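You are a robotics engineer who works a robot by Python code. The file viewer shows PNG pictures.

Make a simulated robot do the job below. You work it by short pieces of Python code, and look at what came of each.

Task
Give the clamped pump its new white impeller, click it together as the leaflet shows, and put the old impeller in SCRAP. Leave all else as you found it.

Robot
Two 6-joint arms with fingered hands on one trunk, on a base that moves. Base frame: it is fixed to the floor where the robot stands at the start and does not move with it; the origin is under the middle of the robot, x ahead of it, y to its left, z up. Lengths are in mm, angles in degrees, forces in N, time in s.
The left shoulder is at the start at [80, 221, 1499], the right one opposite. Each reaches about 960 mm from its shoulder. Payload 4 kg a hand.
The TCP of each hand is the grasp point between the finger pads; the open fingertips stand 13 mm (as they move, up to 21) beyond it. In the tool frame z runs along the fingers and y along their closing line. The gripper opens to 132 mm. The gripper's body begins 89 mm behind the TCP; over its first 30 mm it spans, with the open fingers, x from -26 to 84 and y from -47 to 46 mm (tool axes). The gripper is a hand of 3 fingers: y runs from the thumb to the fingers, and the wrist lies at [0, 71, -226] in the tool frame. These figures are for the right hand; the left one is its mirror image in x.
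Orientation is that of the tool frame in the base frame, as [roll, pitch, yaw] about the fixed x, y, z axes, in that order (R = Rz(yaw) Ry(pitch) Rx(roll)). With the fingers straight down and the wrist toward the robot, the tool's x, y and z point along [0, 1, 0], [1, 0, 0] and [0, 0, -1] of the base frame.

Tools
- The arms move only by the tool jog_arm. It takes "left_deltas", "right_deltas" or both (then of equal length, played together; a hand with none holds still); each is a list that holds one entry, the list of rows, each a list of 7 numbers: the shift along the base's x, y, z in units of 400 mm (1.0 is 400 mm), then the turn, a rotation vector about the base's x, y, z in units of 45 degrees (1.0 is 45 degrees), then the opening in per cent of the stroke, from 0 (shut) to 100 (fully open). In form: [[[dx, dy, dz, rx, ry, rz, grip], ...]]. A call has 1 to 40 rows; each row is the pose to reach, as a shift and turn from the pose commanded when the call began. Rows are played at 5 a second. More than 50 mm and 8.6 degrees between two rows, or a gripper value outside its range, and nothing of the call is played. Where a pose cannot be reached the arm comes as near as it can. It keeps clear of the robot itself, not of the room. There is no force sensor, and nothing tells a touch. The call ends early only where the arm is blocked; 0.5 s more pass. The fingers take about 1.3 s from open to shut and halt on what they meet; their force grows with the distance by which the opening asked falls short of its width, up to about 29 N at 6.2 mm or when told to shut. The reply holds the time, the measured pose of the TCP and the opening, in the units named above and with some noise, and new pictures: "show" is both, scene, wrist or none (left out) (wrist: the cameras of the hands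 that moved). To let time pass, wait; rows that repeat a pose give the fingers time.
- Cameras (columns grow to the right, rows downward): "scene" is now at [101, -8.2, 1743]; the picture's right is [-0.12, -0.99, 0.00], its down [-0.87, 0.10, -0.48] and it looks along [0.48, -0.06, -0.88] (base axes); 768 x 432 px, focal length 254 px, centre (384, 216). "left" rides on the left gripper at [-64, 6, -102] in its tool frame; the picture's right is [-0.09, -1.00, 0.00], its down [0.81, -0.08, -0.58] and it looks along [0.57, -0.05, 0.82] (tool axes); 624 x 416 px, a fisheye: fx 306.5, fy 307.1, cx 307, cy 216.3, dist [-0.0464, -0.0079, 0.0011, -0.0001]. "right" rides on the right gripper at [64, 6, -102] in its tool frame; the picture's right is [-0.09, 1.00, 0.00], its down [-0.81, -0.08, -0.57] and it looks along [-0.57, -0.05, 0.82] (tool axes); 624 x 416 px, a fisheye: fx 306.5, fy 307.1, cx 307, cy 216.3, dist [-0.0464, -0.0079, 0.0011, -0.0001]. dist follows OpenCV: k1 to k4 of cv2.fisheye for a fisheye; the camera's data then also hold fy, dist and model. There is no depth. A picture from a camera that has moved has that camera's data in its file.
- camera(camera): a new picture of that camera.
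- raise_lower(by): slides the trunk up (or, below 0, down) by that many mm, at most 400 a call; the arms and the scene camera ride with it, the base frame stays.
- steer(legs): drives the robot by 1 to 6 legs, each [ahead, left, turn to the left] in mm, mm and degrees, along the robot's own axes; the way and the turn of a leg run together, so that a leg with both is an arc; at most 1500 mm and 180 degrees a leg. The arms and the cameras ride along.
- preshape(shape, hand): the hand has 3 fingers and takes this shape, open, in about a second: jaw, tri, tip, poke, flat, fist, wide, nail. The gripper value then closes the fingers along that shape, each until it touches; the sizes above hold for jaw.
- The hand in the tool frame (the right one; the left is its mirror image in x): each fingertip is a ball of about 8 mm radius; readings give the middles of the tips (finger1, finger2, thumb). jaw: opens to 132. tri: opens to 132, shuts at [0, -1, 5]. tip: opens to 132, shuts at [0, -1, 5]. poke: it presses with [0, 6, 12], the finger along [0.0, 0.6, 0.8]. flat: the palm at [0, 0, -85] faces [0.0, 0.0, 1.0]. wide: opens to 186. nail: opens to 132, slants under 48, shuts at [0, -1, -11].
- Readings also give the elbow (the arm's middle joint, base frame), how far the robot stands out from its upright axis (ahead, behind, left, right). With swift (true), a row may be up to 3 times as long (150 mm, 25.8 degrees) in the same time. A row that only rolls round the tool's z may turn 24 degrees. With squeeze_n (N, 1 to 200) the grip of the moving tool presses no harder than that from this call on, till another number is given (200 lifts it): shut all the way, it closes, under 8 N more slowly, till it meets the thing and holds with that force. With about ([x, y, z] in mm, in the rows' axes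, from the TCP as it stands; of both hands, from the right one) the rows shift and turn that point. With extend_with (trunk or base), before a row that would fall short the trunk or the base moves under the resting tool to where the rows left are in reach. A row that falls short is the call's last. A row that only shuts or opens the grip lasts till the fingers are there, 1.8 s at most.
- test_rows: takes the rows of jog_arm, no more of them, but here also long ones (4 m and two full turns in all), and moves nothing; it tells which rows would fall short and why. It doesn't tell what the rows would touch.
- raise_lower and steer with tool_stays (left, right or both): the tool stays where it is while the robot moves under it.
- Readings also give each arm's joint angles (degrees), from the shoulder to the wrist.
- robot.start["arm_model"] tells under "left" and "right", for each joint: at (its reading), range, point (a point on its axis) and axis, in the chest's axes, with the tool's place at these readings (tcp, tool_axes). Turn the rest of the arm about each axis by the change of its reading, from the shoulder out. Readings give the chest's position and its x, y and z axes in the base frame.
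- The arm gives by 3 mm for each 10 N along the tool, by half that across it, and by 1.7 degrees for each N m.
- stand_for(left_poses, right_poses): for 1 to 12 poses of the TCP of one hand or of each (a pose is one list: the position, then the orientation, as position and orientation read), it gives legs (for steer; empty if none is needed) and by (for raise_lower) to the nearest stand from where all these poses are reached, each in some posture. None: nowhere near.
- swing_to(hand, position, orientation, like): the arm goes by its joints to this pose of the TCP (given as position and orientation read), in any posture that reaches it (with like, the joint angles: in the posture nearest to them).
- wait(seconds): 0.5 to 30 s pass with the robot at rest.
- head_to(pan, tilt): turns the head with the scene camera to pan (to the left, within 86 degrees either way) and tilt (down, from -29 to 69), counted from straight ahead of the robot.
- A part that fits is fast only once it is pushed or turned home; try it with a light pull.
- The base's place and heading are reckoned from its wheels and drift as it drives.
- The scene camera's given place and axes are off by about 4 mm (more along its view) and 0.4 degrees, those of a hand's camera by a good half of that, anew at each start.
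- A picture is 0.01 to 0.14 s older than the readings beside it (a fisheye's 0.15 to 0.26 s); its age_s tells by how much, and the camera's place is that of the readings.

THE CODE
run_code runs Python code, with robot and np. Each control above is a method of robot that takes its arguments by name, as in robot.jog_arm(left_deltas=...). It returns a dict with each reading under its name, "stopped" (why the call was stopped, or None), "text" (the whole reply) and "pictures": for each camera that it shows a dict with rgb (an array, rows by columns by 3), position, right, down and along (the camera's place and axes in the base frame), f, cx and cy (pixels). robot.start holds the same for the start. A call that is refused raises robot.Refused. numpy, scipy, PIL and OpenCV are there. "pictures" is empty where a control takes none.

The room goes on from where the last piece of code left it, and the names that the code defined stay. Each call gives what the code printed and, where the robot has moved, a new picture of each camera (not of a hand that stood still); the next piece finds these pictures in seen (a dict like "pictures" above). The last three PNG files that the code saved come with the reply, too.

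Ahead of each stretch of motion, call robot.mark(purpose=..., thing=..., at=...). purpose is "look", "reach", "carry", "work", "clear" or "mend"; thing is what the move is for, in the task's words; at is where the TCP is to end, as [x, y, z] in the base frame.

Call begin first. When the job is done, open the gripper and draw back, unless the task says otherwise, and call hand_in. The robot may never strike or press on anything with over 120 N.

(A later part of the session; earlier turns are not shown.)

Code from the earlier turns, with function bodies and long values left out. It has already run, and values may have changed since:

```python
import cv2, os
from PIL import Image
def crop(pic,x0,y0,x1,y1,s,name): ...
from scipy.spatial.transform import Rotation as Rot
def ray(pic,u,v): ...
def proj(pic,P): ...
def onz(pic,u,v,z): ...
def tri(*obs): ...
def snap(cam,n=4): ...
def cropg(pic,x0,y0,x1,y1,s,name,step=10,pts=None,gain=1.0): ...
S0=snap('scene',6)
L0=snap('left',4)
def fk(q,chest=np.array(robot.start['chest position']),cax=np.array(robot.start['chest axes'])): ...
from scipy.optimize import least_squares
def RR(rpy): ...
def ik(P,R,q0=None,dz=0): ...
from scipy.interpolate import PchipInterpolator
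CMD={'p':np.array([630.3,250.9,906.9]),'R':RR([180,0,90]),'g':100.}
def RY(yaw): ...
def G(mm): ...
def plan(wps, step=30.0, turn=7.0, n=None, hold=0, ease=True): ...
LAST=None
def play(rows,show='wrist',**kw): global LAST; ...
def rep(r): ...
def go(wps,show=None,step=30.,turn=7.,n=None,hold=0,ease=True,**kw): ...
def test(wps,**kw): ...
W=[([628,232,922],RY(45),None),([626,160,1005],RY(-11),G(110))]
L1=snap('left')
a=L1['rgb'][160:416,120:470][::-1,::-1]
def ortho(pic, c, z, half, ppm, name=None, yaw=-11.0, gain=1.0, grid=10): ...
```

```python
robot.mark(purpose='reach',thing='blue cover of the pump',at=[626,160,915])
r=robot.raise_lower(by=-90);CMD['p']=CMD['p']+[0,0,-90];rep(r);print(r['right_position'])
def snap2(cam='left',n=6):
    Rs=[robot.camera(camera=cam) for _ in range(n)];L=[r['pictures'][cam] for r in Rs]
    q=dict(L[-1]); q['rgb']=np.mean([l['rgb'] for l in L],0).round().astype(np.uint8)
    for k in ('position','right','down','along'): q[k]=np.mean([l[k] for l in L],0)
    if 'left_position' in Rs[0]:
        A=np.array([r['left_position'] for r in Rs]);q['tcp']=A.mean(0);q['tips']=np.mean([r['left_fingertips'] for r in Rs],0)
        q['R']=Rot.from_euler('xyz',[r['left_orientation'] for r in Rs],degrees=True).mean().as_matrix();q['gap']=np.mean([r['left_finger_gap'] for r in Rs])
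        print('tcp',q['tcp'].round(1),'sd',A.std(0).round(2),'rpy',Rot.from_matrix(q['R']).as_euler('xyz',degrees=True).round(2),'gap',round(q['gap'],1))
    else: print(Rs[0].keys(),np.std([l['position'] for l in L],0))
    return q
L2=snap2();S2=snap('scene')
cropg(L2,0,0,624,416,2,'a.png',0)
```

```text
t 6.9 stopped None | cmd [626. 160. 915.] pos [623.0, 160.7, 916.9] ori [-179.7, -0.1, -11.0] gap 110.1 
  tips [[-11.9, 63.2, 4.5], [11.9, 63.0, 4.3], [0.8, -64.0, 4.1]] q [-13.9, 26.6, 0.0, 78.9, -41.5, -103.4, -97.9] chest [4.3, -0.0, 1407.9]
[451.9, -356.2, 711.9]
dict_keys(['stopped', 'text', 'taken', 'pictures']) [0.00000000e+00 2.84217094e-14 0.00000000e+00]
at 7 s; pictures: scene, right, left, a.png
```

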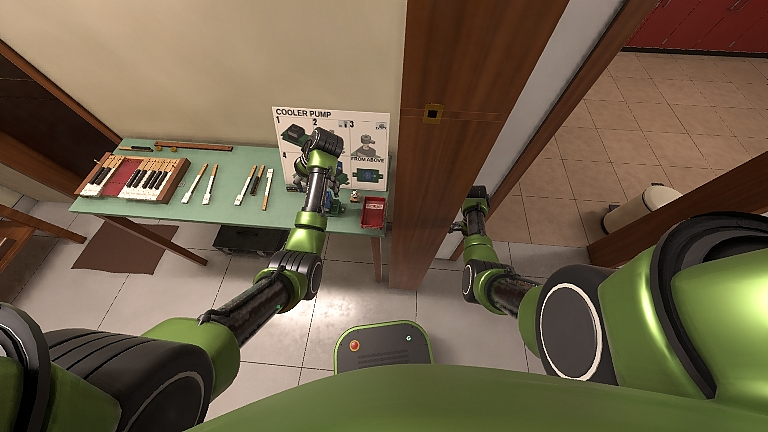

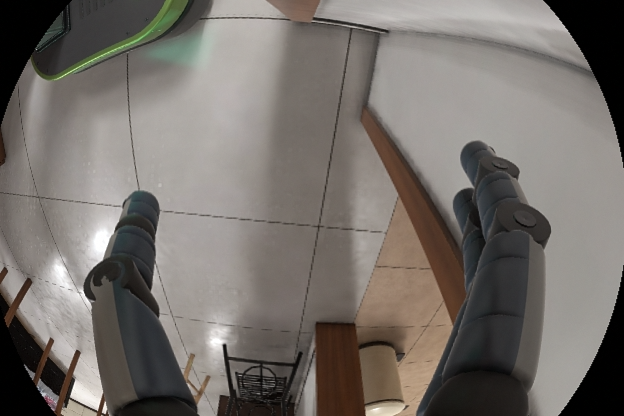

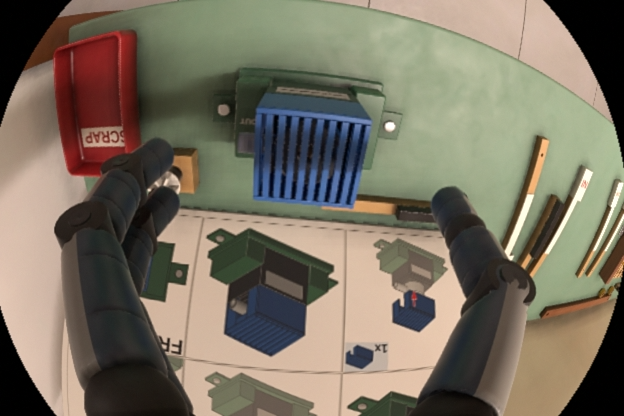

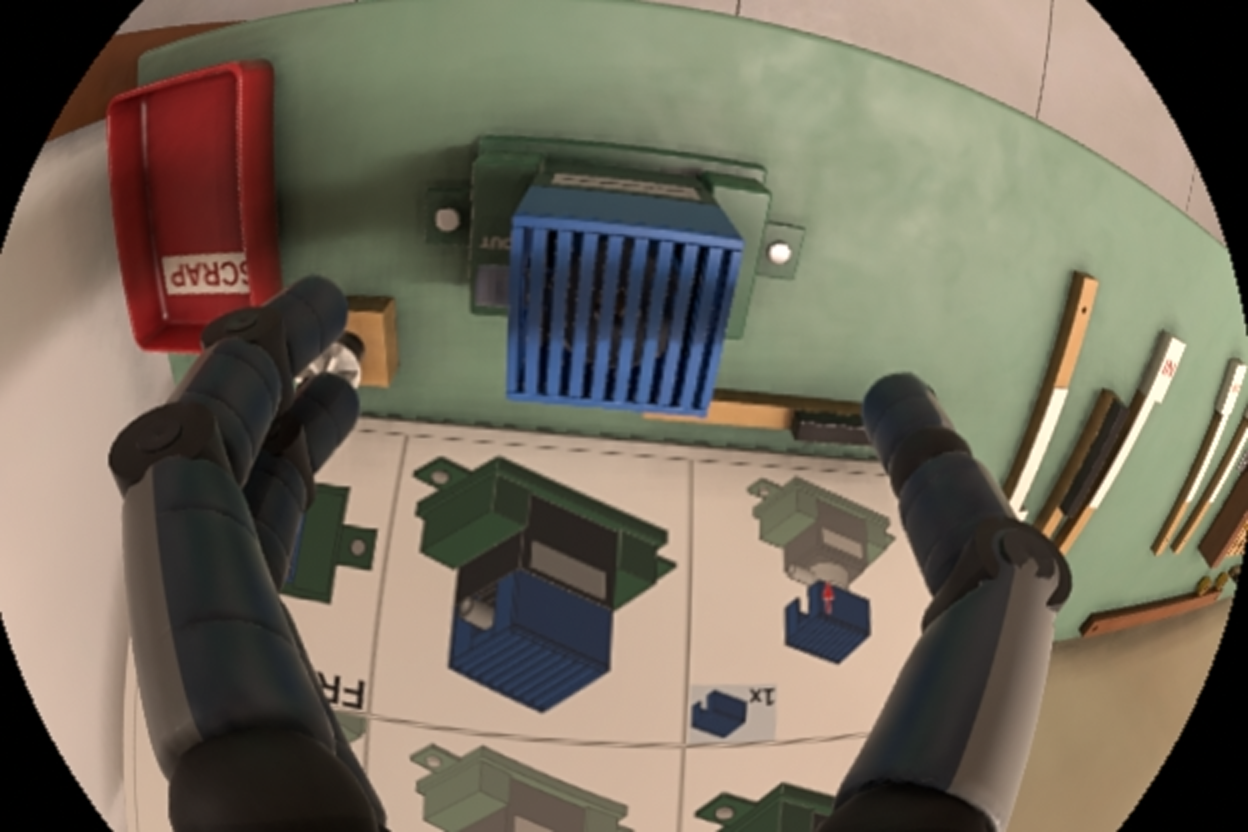

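```python
cropg(L2,205,60,410,215,6,'a.png',10,gain=1.4)
print(L2['position'],L1['position'],L2['along'],L1['along'])
def blob(pic,u,v,r=8,dark=False):
    a=pic['rgb'].astype(float).sum(2);x0,y0=int(u-r),int(v-r);w=a[y0:y0+2*r+1,x0:x0+2*r+1]
    if dark:w=-w
    w=np.clip((w-np.percentile(w,25))/(w.max()-np.percentile(w,25)),0,1);w=np.clip((w-.3)/.3,0,1)
    j,i=np.meshgrid(np.arange(w.shape[1]),np.arange(w.shape[0]));return round(x0+(w*j).sum()/w.sum(),2),round(y0+(w*i).sum()/w.sum(),2)
bl=[(L0,*blob(L0,289.8,80,10)),(L1,*blob(L1,369.7,100.2)),(L2,*blob(L2,389.5,126,9))]
br=[(L1,*blob(L1,244.2,87.3)),(L2,*blob(L2,223.5,109.5,9))]
print([b[1:] for b in bl],[b[1:] for b in br])
print('bl',tri(*bl),tri(*bl[1:]));print('br',tri(*br))
k=[(L1,*blob(L1,501,125,3,True)),(L2,*blob(L2,542,154.5,3,True))];print('key',[b[1:] for b in k],tri(*k))
```

```text
[ 558.6  167.3 1019.6] [ 560.6  167.2 1108.7] [ 0.5732 -0.0554 -0.8175] [ 0.5723 -0.0559 -0.8182]
[(np.float64(289.82), np.float64(80.31)), (np.float64(369.46), np.float64(100.06)), (np.float64(389.67), np.float64(126.02))] [(np.float64(243.78), np.float64(87.35)), (np.float64(222.85), np.float64(109.51))]
bl (array([644.5, 229.7, 773.6]), [1.5, 0.4, 1.1]) (array([642.9, 229.3, 778.5]), [0.3, 0.3])
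br (array([613.7,  93.7, 779.9]), [0.4, 0.4])
key [(np.float64(500.75), np.float64(123.75)), (np.float64(541.26), np.float64(154.35))] (array([666.9, 402.3, 790.5]), [0.5, 0.5])
at 7 s; pictures: a.png
```

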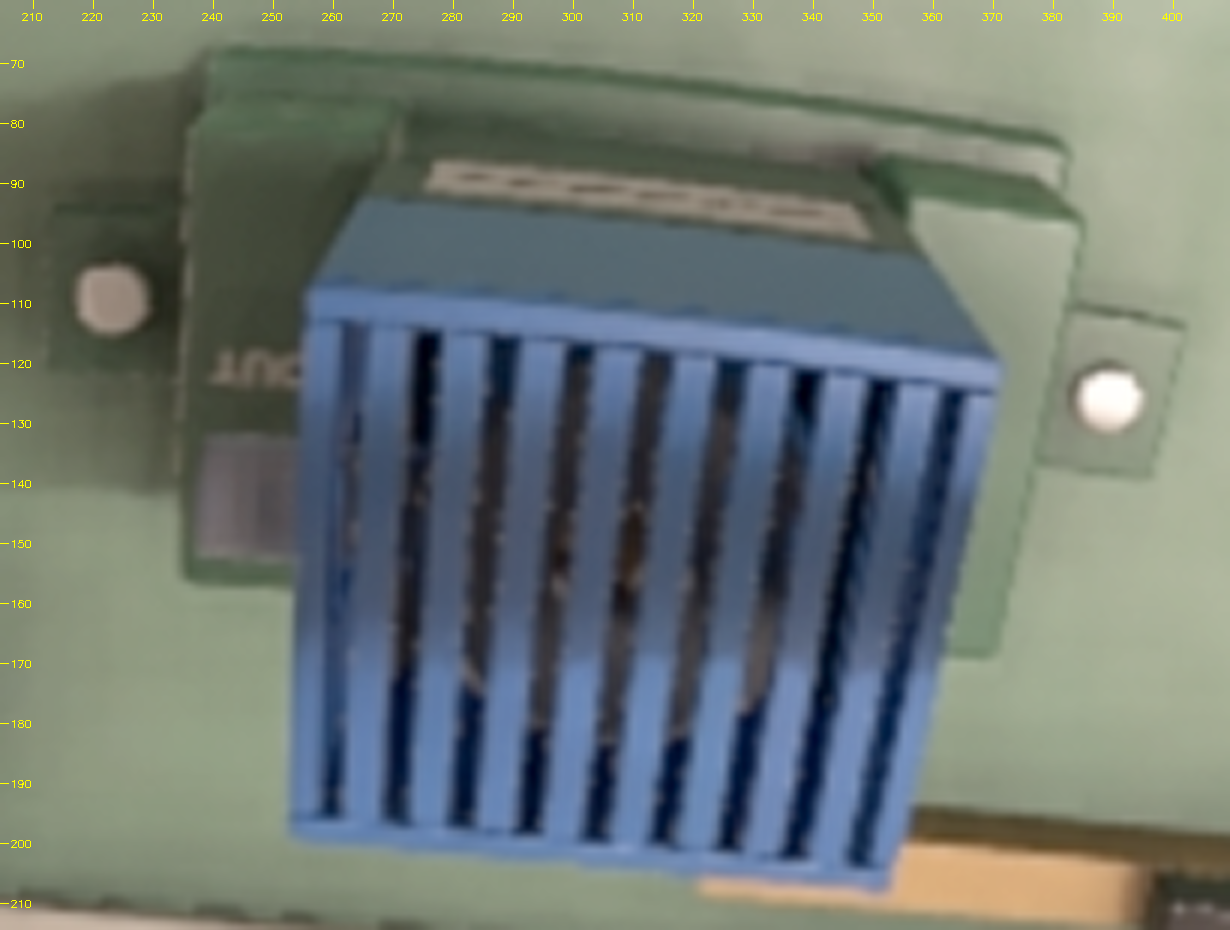

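```python
c1=dict(nr=(274.3,78.3),nl=(348.8,85.6),fl=(338.8,147.6),fr=(269.2,141.2))
c2=dict(nr=(255.8,107.6),nl=(371.3,118.7),fl=(352.7,207.5),fr=(252.8,199.0))
C={}
for k in c1:
    C[k]=tri((L1,*c1[k]),(L2,*c2[k]));print(k,C[k])
print('with L0', tri((L1,*c1['nl']),(L2,*c2['nl']),(L0,366,50.5)),tri((L1,*c1['fl']),(L2,*c2['fl']),(L0,247,17.5)))
for z in (866,870,874):
  for pic,c in ((L1,c1),(L2,c2)):
    Q={k:onz(pic,*c[k],z) for k in c};m=np.mean(list(Q.values()),0)
    e1=(Q['nl']+Q['fl']-Q['nr']-Q['fr'])/2;e2=(Q['fl']+Q['fr']-Q['nl']-Q['nr'])/2
    print(z,m.round(1),np.linalg.norm(e1).round(1),np.linalg.norm(e2).round(1),np.degrees(np.arctan2(e1[1],e1[0])).round(1)-90,np.degrees(np.arctan2(e2[1],e2[0])).round(1))
print('bottom near edge', [onz(L2,u,v,z).round(1) for z in (835,840,845) for u,v in ((265,92.5),(357,102))])
# fingertip check
Rt=RR(LAST['left_orientation']) 
def tooldata(pic):
    # tool pose implied by the camera data
    Cm=np.array([pic['right'],pic['down'],pic['along']]).T
    return Cm
p0=robot.start['pictures']['left'];R0=RR(robot.start['left_orientation'])
print('cam in tool',R0.T@(p0['position']-robot.start['left_position']),R0.T@tooldata(p0))
print(seen['left']['position'],r['left_position'],r['left_orientation'])
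tips=np.array(r['left_fingertips']);Rn=RR(r['left_orientation'])
T=np.array(r['left_position'])+tips@Rn.T
uv=proj(L2,T);print(uv)
cropg(L2,100,120,500,260,3,'b.png',20,pts=uv,gain=1.5)
```

```text
nr (array([595.9, 138.1, 866.2]), [0.5, 0.5])
nl (array([608.1, 196.9, 864.7]), [0.3, 0.3])
fl (array([660.8, 184.7, 868.9]), [0.1, 0.1])
fr (array([648.8, 126.9, 868.7]), [0.2, 0.2])
with L0 (array([607.8, 195.5, 867. ]), [0.8, 1.3, 2.1]) (array([662.2, 184. , 867.1]), [1.1, 1.0, 2.1])
866 [629.  161.6 866. ] 59.3 55.1 -11.599999999999994 -12.2
866 [629.1 161.4 866. ] 60.4 56.2 -11.599999999999994 -12.0
870 [627.9 161.7 870. ] 58.3 54.2 -11.599999999999994 -12.2
870 [627.2 161.6 870. ] 58.8 54.7 -11.599999999999994 -12.0
874 [626.8 161.8 874. ] 57.3 53.3 -11.599999999999994 -12.2
874 [625.4 161.7 874. ] 57.3 53.3 -11.599999999999994 -12.0
bottom near edge [array([594.1, 138.8, 835. ]), array([605.8, 194.2, 835. ]), array([593.2, 139.6, 840. ]), array([604.6, 193.4, 840. ]), array([592.2, 140.3, 845. ]), array([603.3, 192.7, 845. ])]
cam in tool [ -63.            5.42161891 -102.20961818] [[-9.42000000e-02  8.14500000e-01  5.72600000e-01]
 [-9.95600578e-01 -7.74037965e-02 -5.38722372e-02]
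 [ 5.37650749e-04 -5.75065781e-01  8.18095271e-01]]
[ 558.6  167.3 1019.6] [623.0, 160.7, 916.9] [-179.7, -0.1, -11.0]
[[158.35243318 160.88837672]
 [166.29264632 208.30543623]
 [445.94037713 209.2728319 ]]
at 7 s; pictures: b.png
```

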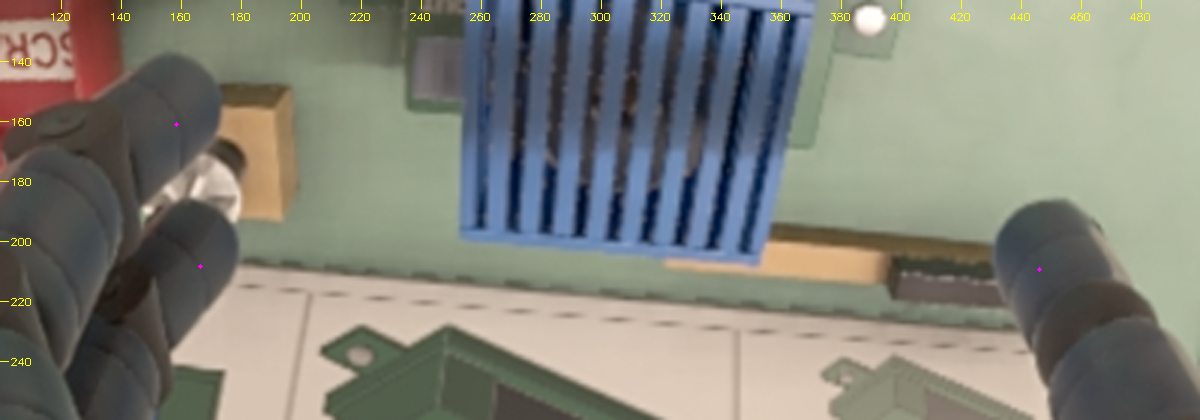

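```python
def sphere_outline(pic,c,r,n=60):
    o=pic['position'];d=c-o;D=np.linalg.norm(d);d/=D;a=np.arcsin(r/D)
    e1=np.cross(d,[0,0,1.]);e1/=np.linalg.norm(e1);e2=np.cross(d,e1);t=np.linspace(0,2*np.pi,n,endpoint=False)
    return proj(pic,o+100*(np.cos(a)*d+np.sin(a)*(np.cos(t)[:,None]*e1+np.sin(t)[:,None]*e2)))
pts=np.vstack([sphere_outline(L1,t+L1['position']-L2['position'],8) for t in T])
cropg(L1,115,125,200,235,9,'a.png',10,pts=pts,gain=1.5)
cropg(L1,415,175,495,255,9,'b.png',10,pts=pts,gain=1.5)
```

```text
at 7 s; pictures: a.png, b.png
```

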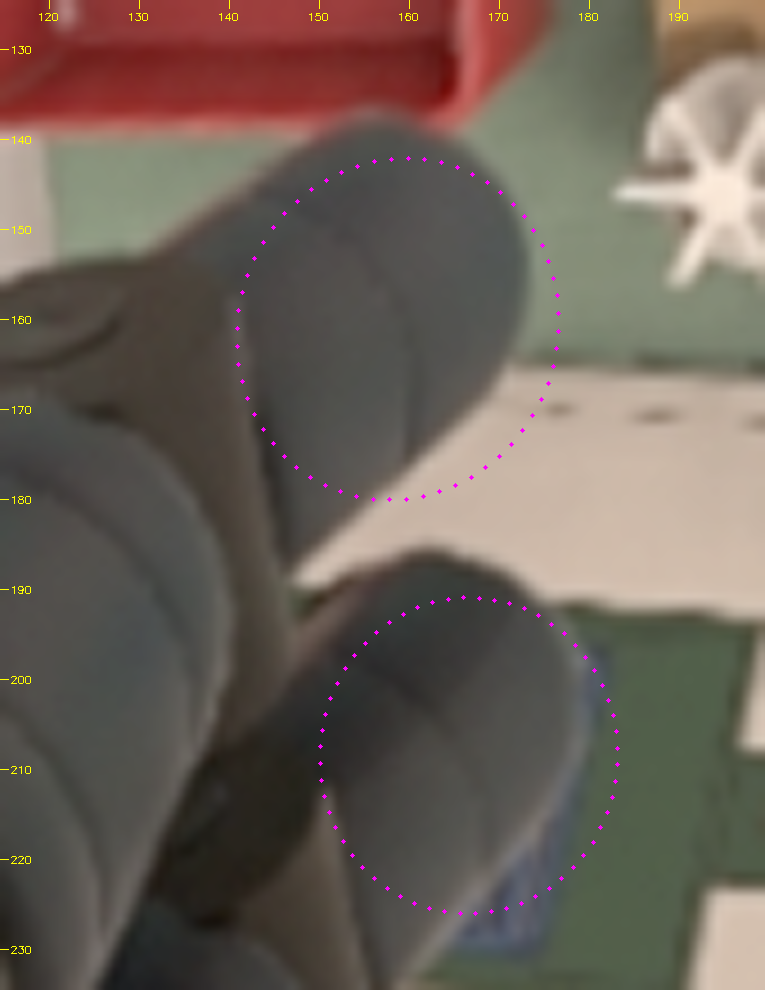

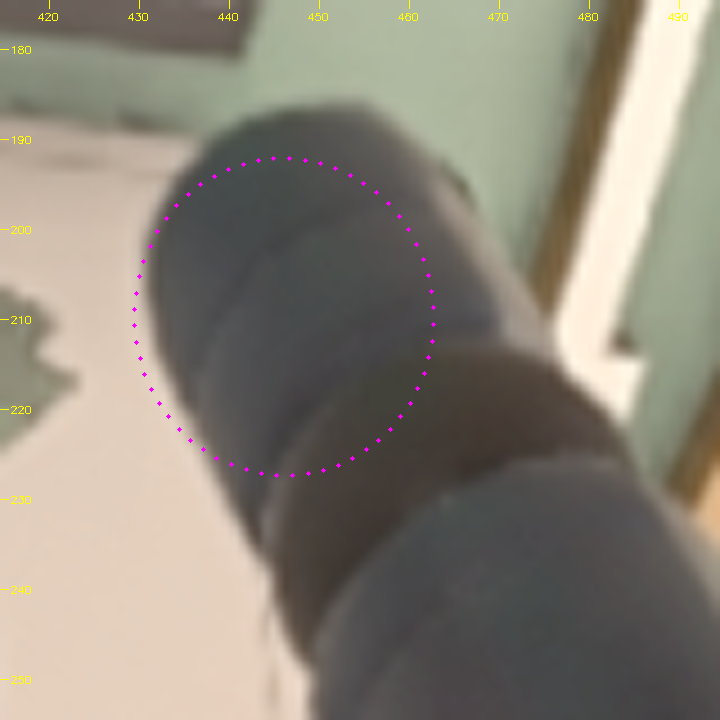

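```python
cropg(L2,200,222,345,362,8,'a.png',10,gain=1.6)
cropg(L0,30,90,110,175,11,'b.png',10,gain=1.6)
cropg(S2,340,110,395,195,12,'c.png',10,gain=1.0)
print('pipe end near',tri((L1,259.8,97.3),(L2,238.3,131.7)),'far',tri((L1,259.3,111.3),(L2,237.3,152.3)))
print('clamp blk far left top',tri((L1,354,130),(L2,370.7,169.2),(L0,249,52.5)))
print('clamp blk near left top',tri((L1,362.5,76),(L2,385,96.3),(L0,342.5,77)))
print('base near left',tri((L1,362.5,68),(L2,383,83)),'near right',tri((L1,258,57),(L2,239,67.5)))
print('tab corner',tri((L1,378.8,90.3),(L2,402,113.5),(L0,302,95)),tri((L1,374.8,110.7),(L2,396.7,139),(L0,271.5,86.5)))
```

```text
pipe end near (array([614.4, 120.8, 845.2]), [0.5, 0.5]) far (array([625.9, 119.2, 850.6]), [0.7, 0.7])
clamp blk far left top (array([672. , 207. , 798.8]), [1.3, 1.7, 2.3])
clamp blk near left top (array([609.6, 217.5, 808.7]), [0.3, 1.1, 1.1])
base near left (array([604.3, 222.6, 784.6]), [0.7, 0.7]) near right (array([580.6, 115.5, 789.9]), [1.0, 1.0])
tab corner (array([634.1, 241.6, 770.5]), [0.5, 1.3, 1.6]) (array([658.4, 236.5, 770.7]), [0.2, 1.8, 1.8])
at 7 s; pictures: a.png, b.png, c.png
```

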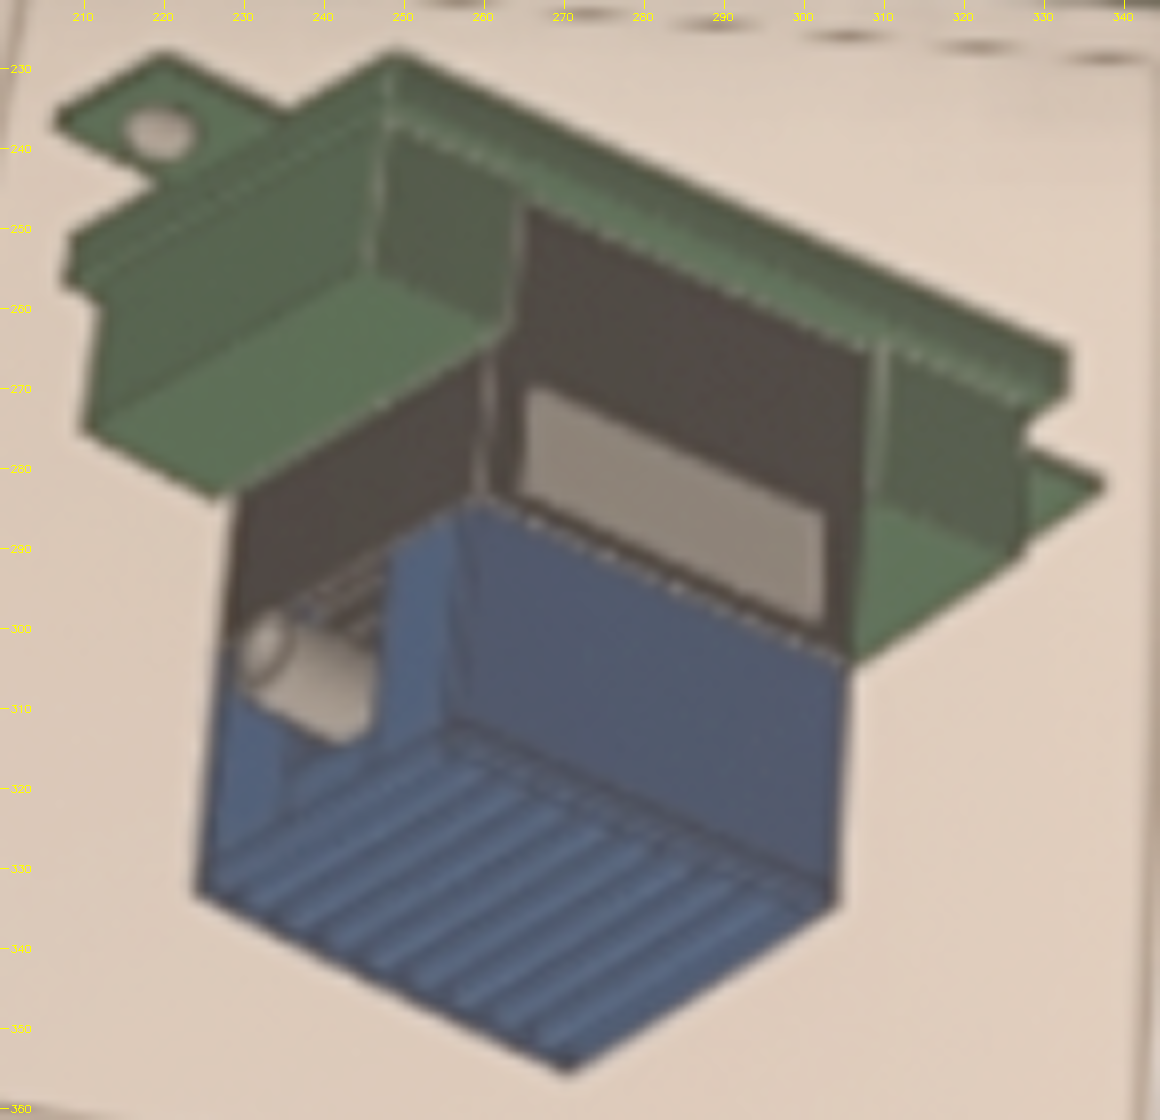

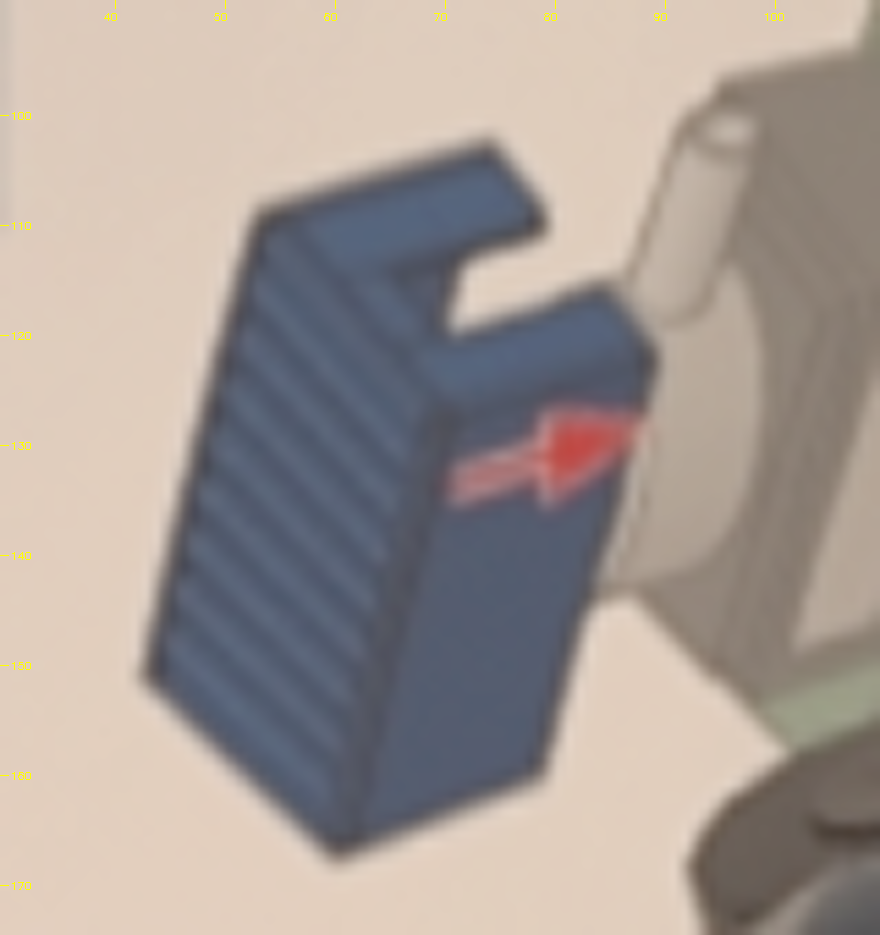

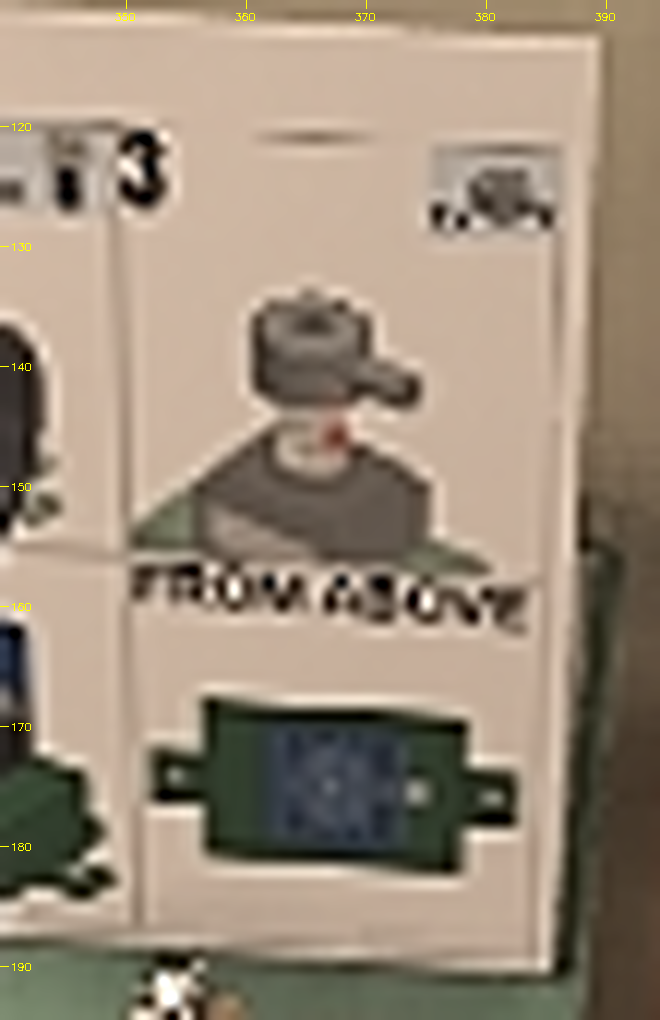

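```python
CT=np.array([-64,6,-102.]);CR=R0.T@tooldata(p0);u_,s_,v_=np.linalg.svd(CR);CR=u_@v_
def corr(pic,he,dp=np.zeros(3),dr=np.zeros(3)):
    Cm=tooldata(pic);Rt=Cm@CR.T
    q=dict(pic);q['position']=pic['position']+Rt@he[:3]+dp
    Cn=Rot.from_rotvec(dr,degrees=True).as_matrix()@Rt@Rot.from_rotvec(he[3:6],degrees=True).as_matrix()@CR
    q['right'],q['down'],q['along']=Cn.T;return q
views=[L0,L1,L2]
obs={'bl':{0:(289.82,80.31),1:(369.46,100.06),2:(389.67,126.02)},'br':{1:(243.78,87.35),2:(222.85,109.51)},
'nr':{1:c1['nr'],2:c2['nr']},'fr':{1:c1['fr'],2:c2['fr']},'nl':{0:(366,50.8),1:c1['nl'],2:c2['nl']},'fl':{0:(246.5,17.5),1:c1['fl'],2:c2['fl']},
'kfl':{0:(249,52.5),1:(354,130),2:(370.7,169.2)},'knl':{0:(342.5,77),1:(362.5,76),2:(385,96.3)},
't1':{0:(302,95),1:(378.8,90.3),2:(402,113.5)},'t2':{0:(271.5,86.5),1:(374.8,110.7),2:(396.7,139)},
'hole':{0:blob(L0,198,24.3,4,True),1:blob(L1,334.6,161.6,3,True)}}
names=list(obs);X0=np.array([tri(*[(views[i],*o) for i,o in obs[n].items()])[0] for n in names])
tipobs=uv+np.array([[-3.5,-5],[-3.5,-5.5],[2.5,-5.5]])
def res(x,wt):
    he=x[:6];D=x[6:24].reshape(3,6);X=x[24:].reshape(-1,3);V=[corr(v,he,D[i,:3],D[i,3:]) for i,v in enumerate(views)]
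    out=[he[:3]/2,he[3:]/.25,(D[:,:3]/.7).ravel(),(D[:,3:]/.1).ravel()]
    for n,P in zip(names,X):
        for i,o in obs[n].items(): out.append((proj(V[i],P)[0]-o)/.4)
    out.append(wt*(proj(corr(L2,he),T)-tipobs).ravel())
    ix=names.index
    out.append([(X[ix(a),2]-X[ix(b),2])/.1 for a,b in (('nr','fr'),('nr','nl'),('nr','fl'),('bl','br'),('kfl','knl'),('t1','t2'))])
    return np.concatenate(out)
for wt in (0,.7):
    s=least_squares(res,np.r_[np.zeros(24),X0.ravel()],args=(wt,));print(wt,s.cost,'he',s.x[:6].round(2));print(s.x[6:24].reshape(3,6).round(2))
    X=dict(zip(names,s.x[24:].reshape(-1,3)));print({k:v.round(1).tolist() for k,v in X.items()})
    print('cover centre',np.mean([X[k] for k in ('nr','nl','fl','fr')],0),'bolt mid',(X['bl']+X['br'])/2)
```

```text
0 23.682508431004905 he [ 2.24 -0.81  0.01  0.18  0.12  0.02]
[[-0.16  0.1  -0.6  -0.01  0.02 -0.02]
 [-0.55 -0.23  0.03  0.03  0.02  0.02]
 [ 0.71  0.13  0.57 -0.02 -0.05 -0.01]]
{'bl': [642.6, 227.8, 790.8], 'br': [614.8, 97.6, 790.8], 'nr': [597.1, 140.3, 875.5], 'fr': [648.7, 129.1, 875.5], 'nl': [608.5, 195.9, 875.5], 'fl': [660.3, 185.0, 875.5], 'kfl': [667.3, 206.1, 818.4], 'knl': [610.2, 217.3, 818.5], 't1': [632.9, 238.9, 788.2], 't2': [655.5, 234.1, 788.2], 'hole': [708.7, 185.5, 799.4]}
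cover centre [628.66637147 162.57680501 875.50498979] bolt mid [628.72026375 162.6972995  790.8261299 ]
0.7 25.216031687468348 he [ 2.73 -0.49  0.79  0.18  0.11  0.02]
[[-0.06 -0.37 -0.61 -0.03  0.01 -0.02]
 [-0.59 -0.02  0.06  0.04  0.02  0.03]
 [ 0.65  0.39  0.55 -0.01 -0.05 -0.  ]]
{'bl': [643.0, 227.8, 789.8], 'br': [615.2, 97.5, 789.8], 'nr': [597.4, 140.1, 874.5], 'fr': [649.2, 129.0, 874.5], 'nl': [608.9, 195.9, 874.5], 'fl': [660.8, 184.9, 874.6], 'kfl': [667.7, 206.0, 817.4], 'knl': [610.6, 217.3, 817.5], 't1': [633.3, 238.9, 787.2], 't2': [656.0, 234.1, 787.2], 'hole': [709.2, 185.4, 798.3]}
cover centre [629.07950949 162.48671607 874.5374673 ] bolt mid [629.1229612  162.62494959 789.79858683]
at 7 s; pictures: none, as the robot has not moved
```

```python
def showres(x):
    he=x[:6];D=x[6:24].reshape(3,6);X=x[24:].reshape(-1,3);V=[corr(v,he,D[i,:3],D[i,3:]) for i,v in enumerate(views)]
    for n,P in zip(names,X): print(n,P.round(1),{i:(proj(V[i],P)[0]-o).round(2).tolist() for i,o in obs[n].items()})
print(s.status,s.nfev);showres(s.x)
s=least_squares(res,np.r_[np.zeros(24),X0.ravel()],args=(.5,),x_scale='jac',loss='soft_l1');print(s.cost,s.status,s.x[:24].round(2));showres(s.x)
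```

```text
2 5
bl [643.  227.8 789.8] {0: [-0.04, -0.09], 1: [-0.14, 0.02], 2: [0.2, -0.07]}
br [615.2  97.5 789.8] {1: [0.13, 0.08], 2: [-0.1, -0.06]}
nr [597.4 140.1 874.5] {1: [-0.29, -0.11], 2: [0.19, 0.07]}
fr [649.2 129.  874.5] {1: [0.05, -0.05], 2: [-0.03, 0.04]}
nl [608.9 195.9 874.5] {0: [0.16, 0.22], 1: [-0.22, -0.03], 2: [-0.06, 0.27]}
fl [660.8 184.9 874.6] {0: [-0.27, -0.15], 1: [-0.06, -0.18], 2: [0.17, -0.29]}
kfl [667.7 206.  817.4] {0: [1.16, 0.08], 1: [0.25, 0.8], 2: [-0.09, 0.94]}
knl [610.6 217.3 817.5] {0: [-0.94, -0.48], 1: [0.35, -0.57], 2: [0.09, -0.77]}
t1 [633.3 238.9 787.2] {0: [0.13, 0.13], 1: [-0.24, 0.4], 2: [0.07, -0.13]}
t2 [656.  234.1 787.2] {0: [-0.05, 0.33], 1: [0.09, -0.24], 2: [-0.46, 0.13]}
hole [709.2 185.4 798.3] {0: [-0.12, -0.16], 1: [0.21, -0.19]}
15.634674853036675 2 [ 2.73 -0.69  0.45  0.13  0.02  0.01 -0.03 -0.17 -0.33 -0.02  0.01 -0.01
 -0.56 -0.07  0.04  0.03  0.01  0.02  0.64  0.25  0.28 -0.01 -0.02 -0.01]
bl [643.1 228.1 787.9] {0: [-0.01, -0.08], 1: [-0.08, 0.06], 2: [0.15, -0.07]}
br [615.1  96.8 787.9] {1: [0.11, 0.11], 2: [-0.08, -0.08]}
nr [597.3 140.  874. ] {1: [-0.29, -0.09], 2: [0.17, 0.05]}
fr [649.2 128.8 874. ] {1: [0.07, -0.05], 2: [-0.05, 0.04]}
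nl [608.7 196.  874. ] {0: [0.02, 0.21], 1: [-0.2, -0.1], 2: [-0.08, 0.14]}
fl [660.9 184.9 874. ] {0: [-0.08, -0.09], 1: [-0.05, -0.04], 2: [0.14, -0.09]}
kfl [666.8 205.9 817.6] {0: [2.81, -0.03], 1: [0.23, 0.33], 2: [-0.05, 0.58]}
knl [610.4 217.2 817.6] {0: [-0.68, -0.6], 1: [0.34, -0.37], 2: [0.11, -0.36]}
t1 [633.4 239.3 785.2] {0: [0.06, 0.11], 1: [-0.17, 0.43], 2: [0.01, -0.14]}
t2 [656.2 234.5 785.2] {0: [0.01, 0.25], 1: [0.12, -0.18], 2: [-0.57, 0.15]}
hole [710.8 185.3 794.4] {0: [-0.03, -0.04], 1: [0.05, -0.04]}
at 7 s; pictures: none, as the robot has not moved
```

```python
HE=s.x[:6].copy();XP=dict(zip(names,s.x[24:].reshape(-1,3)))
DD=s.x[6:24].reshape(3,6);V0,V1,V2=[corr(v,HE,DD[i,:3],DD[i,3:]) for i,v in enumerate(views)]
print('pipe',tri((V1,259.8,97.3),(V2,238.3,131.7)),tri((V1,259.3,111.3),(V2,237.3,152.3)))
OFF=np.array([-2.7,1.5,2.5])   # reading - command
YAW=-12.05
def look(n=4):
    return corr(snap('left',n),HE)
tgt=np.array([629,162.4,869])
robot.mark(purpose='reach',thing='blue cover of the pump',at=tgt.tolist())
go([(tgt-OFF+[0,0,22],RY(YAW),G(90)),(tgt-OFF,None,G(76))],step=14)
V3=look()
cropg(V3,130,40,490,330,3.5,'a.png',20,gain=1.3,pts=proj(V3,[XP[k] for k in ('nr','nl','fl','fr','bl','br')]))
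```

```text
pipe (array([615.6, 123.1, 852.1]), [0.1, 0.1]) (array([626.8, 121.4, 856.7]), [0.3, 0.3])
t 8.5 stopped None | cmd [631.7 160.9 866.5] pos [629.0, 161.0, 869.6] ori [-179.8, 0.2, -12.0] gap 73.5 
  tips [[-11.4, 46.0, 4.5], [11.5, 45.9, 5.3], [-0.1, -44.5, 4.3]] q [-13.7, 26.9, 0.0, 70.3, -40.5, -96.6, -93.4] chest [4.7, -0.1, 1407.9]
at 8 s; pictures: scene, left, a.png
```

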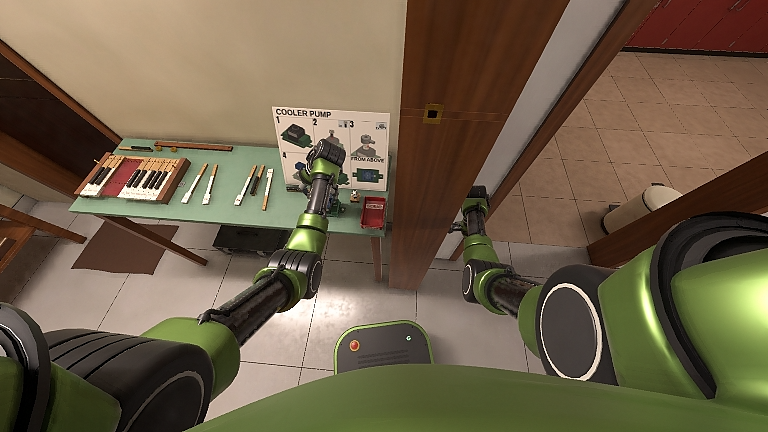

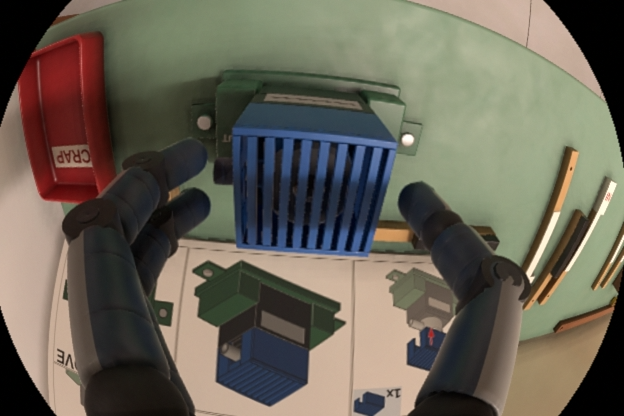

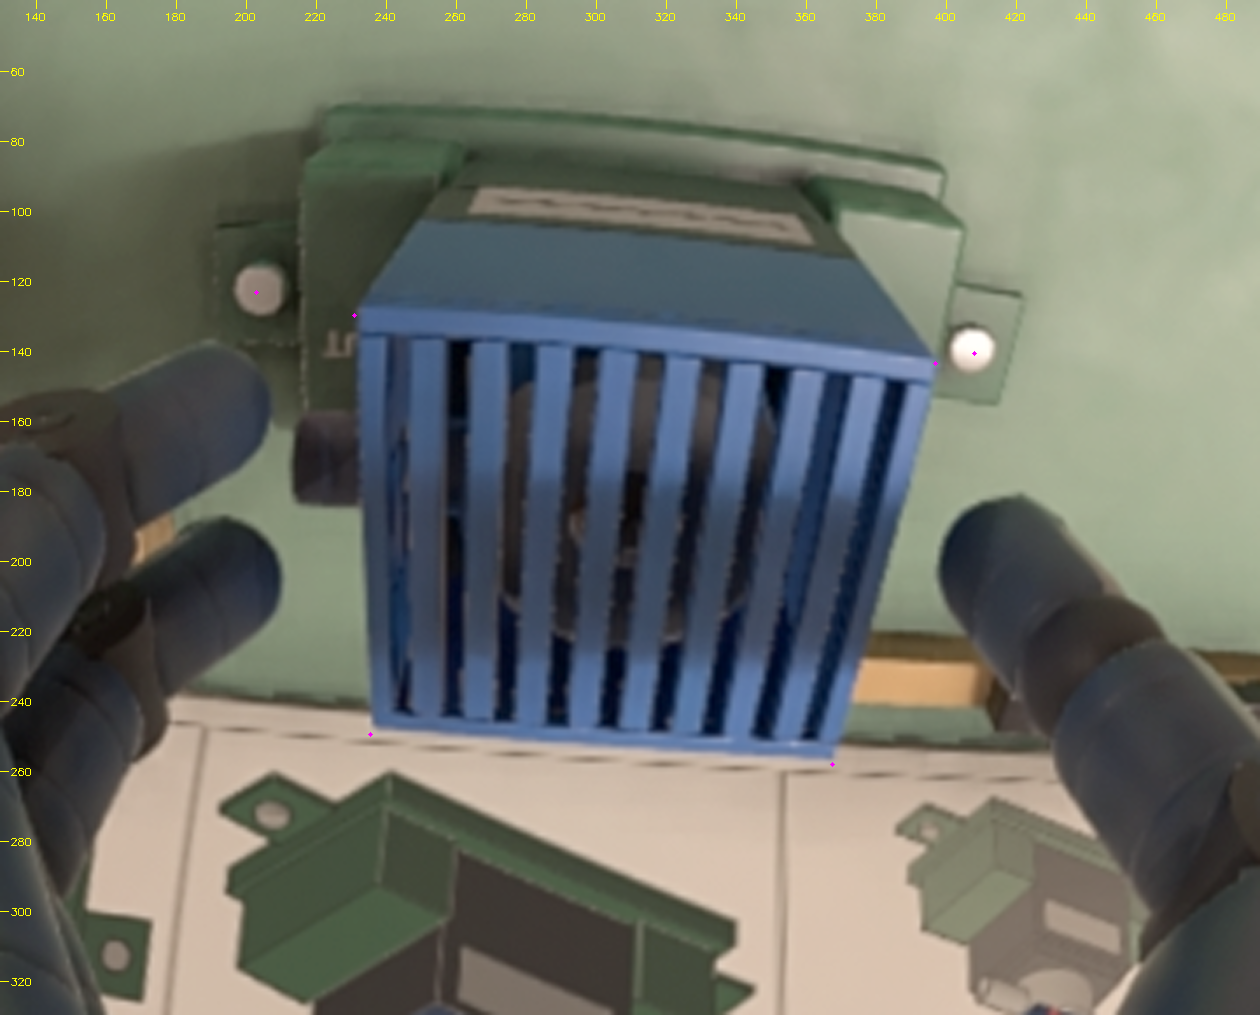

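```python
robot.mark(purpose='reach',thing='blue cover of the pump',at=tgt.tolist())
play([[0,0,0,0,0,0,G(40)]],None)
V4=look()
cropg(V4,130,40,490,330,3.5,'a.png',20,gain=1.3)
```

```text
t 9.7 stopped None | cmd [631.7 160.9 866.5] pos [628.9, 161.4, 870.8] ori [-179.7, 0.2, -12.0] gap 53.1 
  tips [[-12.6, 34.8, 4.9], [12.2, 35.3, 5.7], [0.0, -34.0, 3.1]] q [-13.7, 26.8, 0.0, 70.4, -40.6, -96.6, -93.4] chest [4.6, 0.3, 1407.9]
at 10 s; pictures: scene, left, a.png
```

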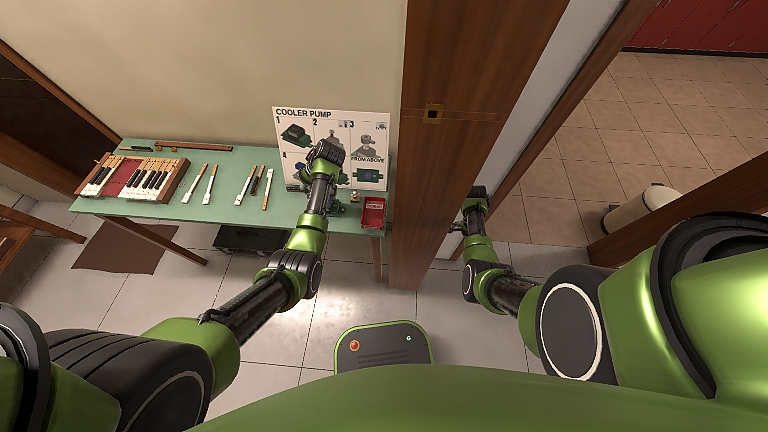

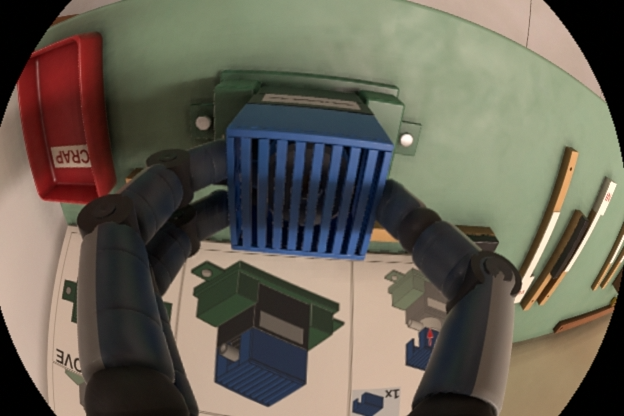

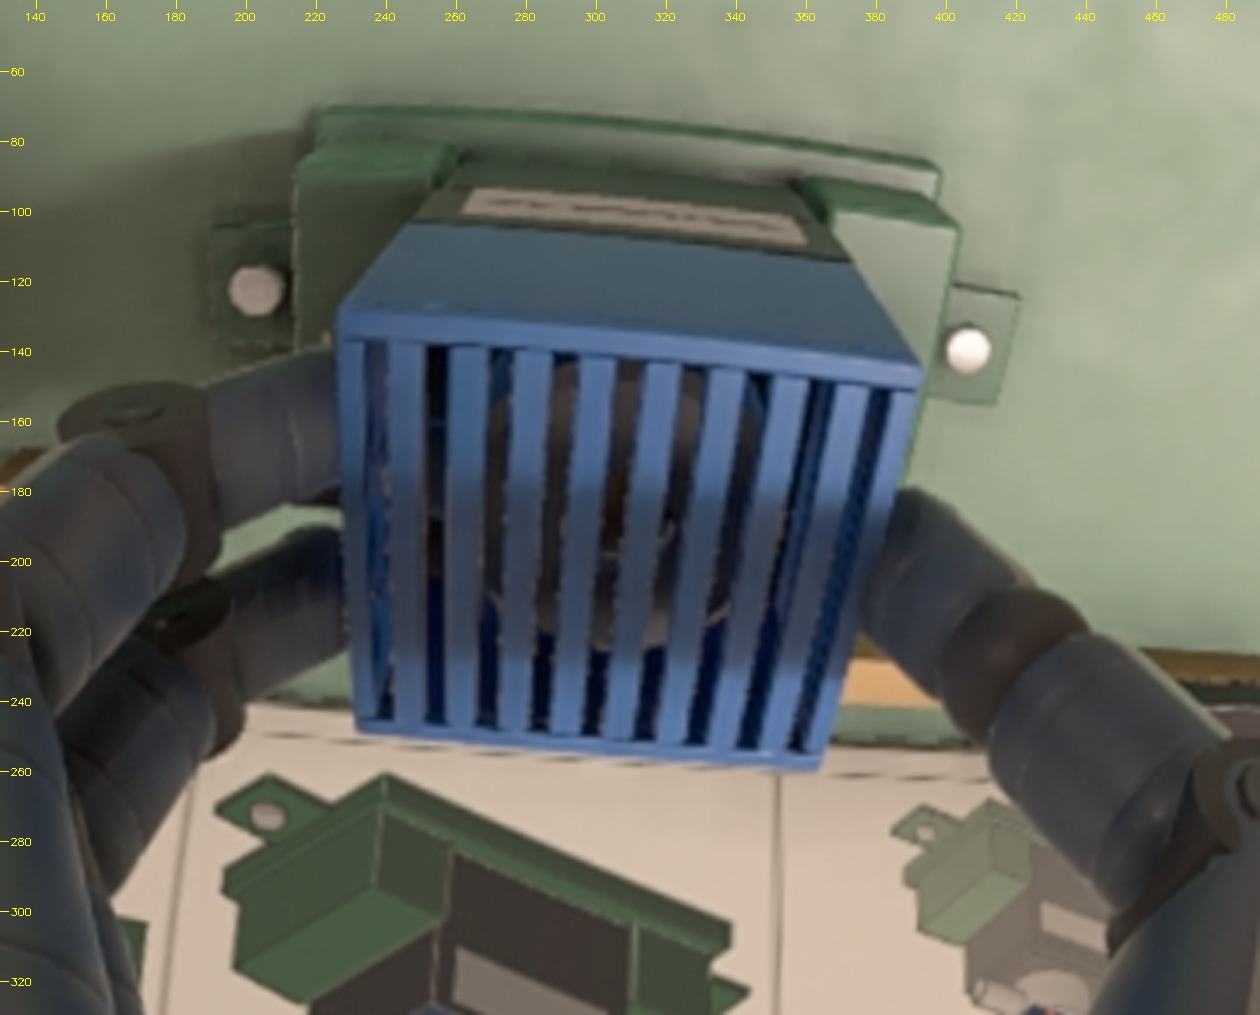

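```python
PCOV=CMD['p'].copy()
robot.mark(purpose='work',thing='blue cover of the pump',at=(tgt+[0,0,45]).tolist())
go([(PCOV+[0,0,10],None,None),(PCOV+[0,0,45],None,None)],step=7)
V5=look()
cropg(V5,130,40,490,330,3.5,'a.png',20,gain=1.3)
```

```text
t 11.9 stopped None | cmd [631.7 160.9 911.5] pos [628.2, 161.9, 914.1] ori [-179.8, 0.2, -12.0] gap 53.2 
  tips [[-12.6, 34.8, 4.9], [12.2, 35.3, 5.7], [0.0, -34.0, 3.1]] q [-13.6, 27.3, 0.0, 77.1, -41.3, -101.9, -98.2] chest [4.6, -0.1, 1407.9]
at 12 s; pictures: scene, left, a.png
```

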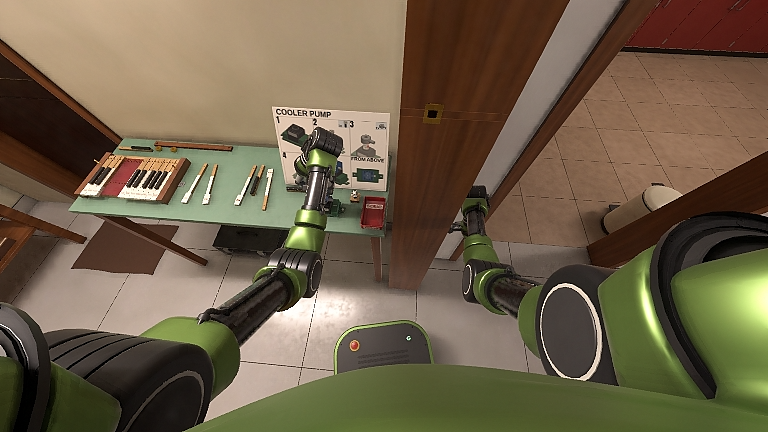

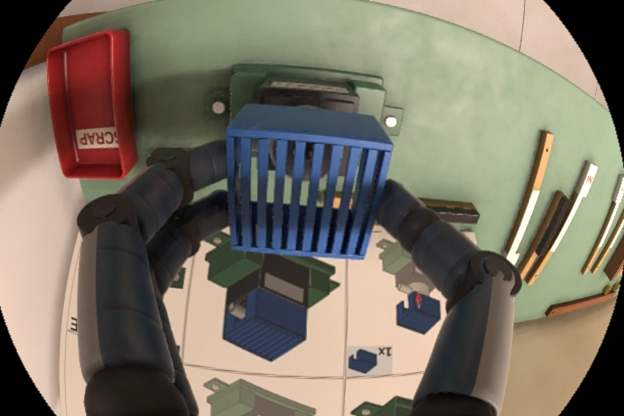

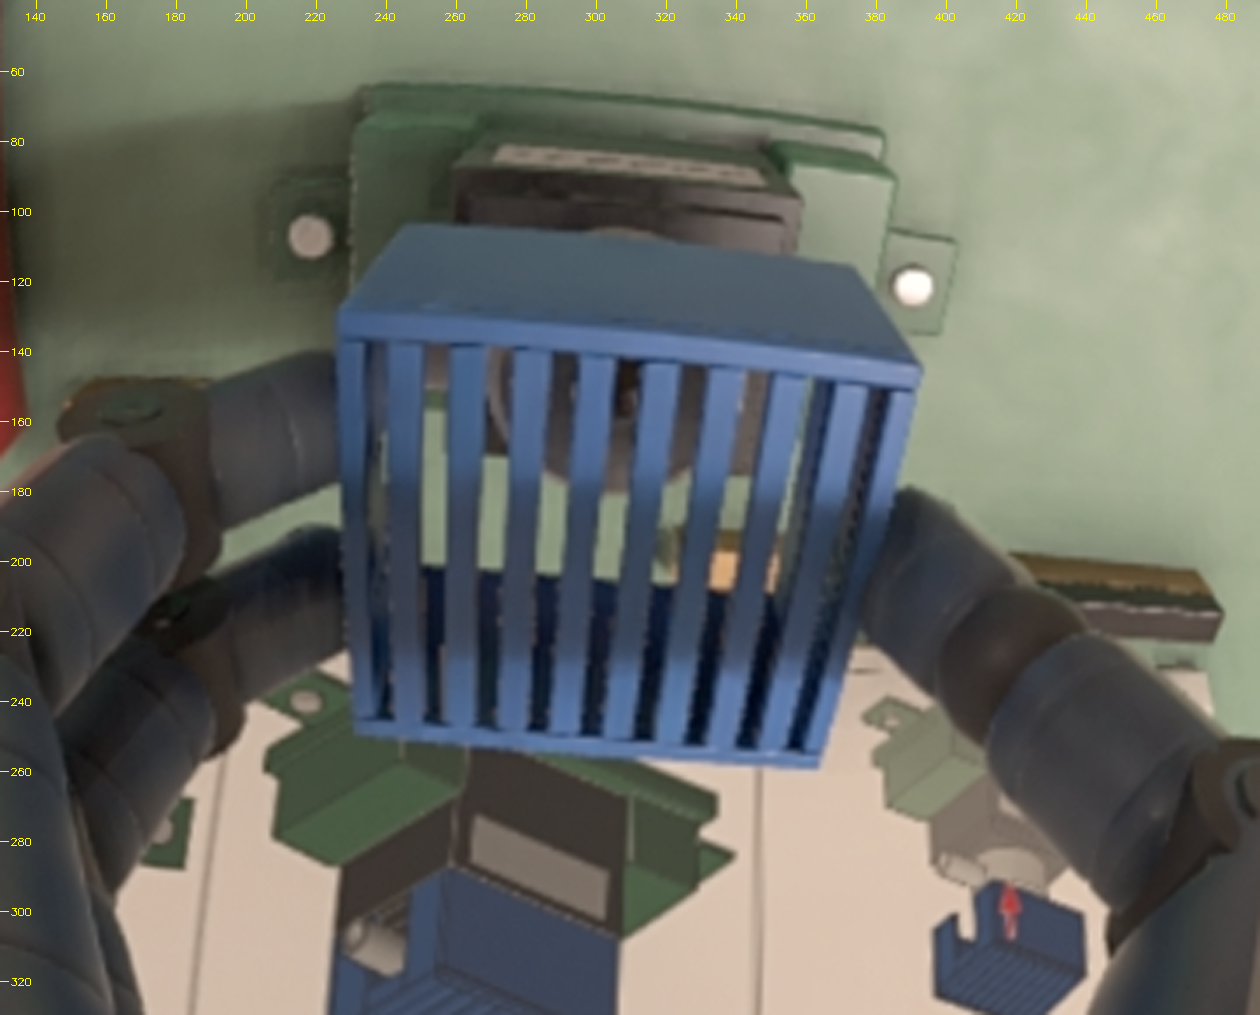

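```python
a=np.radians(YAW);EX=np.array([np.cos(a),np.sin(a),0]);EY=np.array([-np.sin(a),np.cos(a),0]);EZ=np.array([0,0,1.])
PC=np.array([629.1,162.5,0])
def PP(x,y,z): return PC+x*EX+y*EY+z*EZ
def toP(P): d=np.array(P)-PC;return np.array([d@EX,d@EY,d[...,2]]).T.round(1)
ortho(V1,PC,781,280,2,'a.png',YAW,grid=20)
# refit with new views
views=[L0,L1,L2]
def rawof(V): return corr(V,-HE)
for V,(a_,b_) in ((V3,((407.5,139),(204.5,122))),(V5,((390.7,121.3),(218.5,107)))):
    print(blob(V,*a_,10),blob(V,*b_,10),proj(V,[XP['bl'],XP['br']]).round(2))
for z in (784,786,788):
    print(z,[round(np.linalg.norm(onz(V,*A,z)-onz(V,*B,z)),2) for V,A,B in ((V1,obs['bl'][1],obs['br'][1]),(V2,obs['bl'][2],obs['br'][2]),(V3,blob(V3,407.5,139,10),blob(V3,204.5,122,10)),(V5,blob(V5,390.7,121.3,10),blob(V5,218.5,107,10)))])
print('cover bottom',[toP(onz(V3,u,v,z)) for z in (836,839,842) for u,v in ((250.3,102.3),(373.5,113.3))])
print('cover top',[toP(onz(V3,u,v,z)) for z in (873,) for u,v in ((232,127.5),(397,141.5),(236.3,247),(367.5,256))])
```

```text
(np.float64(407.51), np.float64(139.27)) (np.float64(203.45), np.float64(122.27)) [[408.05 140.47]
 [202.81 123.2 ]]
(np.float64(390.76), np.float64(121.67)) (np.float64(218.04), np.float64(107.23)) [[390.6  120.27]
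 [219.7  105.87]]
784 [np.float64(136.05), np.float64(136.33), np.float64(136.01), np.float64(138.26)]
786 [np.float64(135.21), np.float64(135.17), np.float64(134.55), np.float64(137.07)]
788 [np.float64(134.37), np.float64(134.01), np.float64(133.1), np.float64(135.88)]
cover bottom [array([-26.8, -28.3, 836. ]), array([-26.9,  28. , 836. ]), array([-27.5, -27.8, 839. ]), array([-27.6,  27.2, 839. ]), array([-28.3, -27.3, 842. ]), array([-28.4,  26.4, 842. ])]
cover top [array([-26.9, -28.4, 873. ]), array([-27.2,  28.8, 873. ]), array([ 26.1, -28.4, 873. ]), array([ 26.2,  28.8, 873. ])]
at 12 s; pictures: a.png
```

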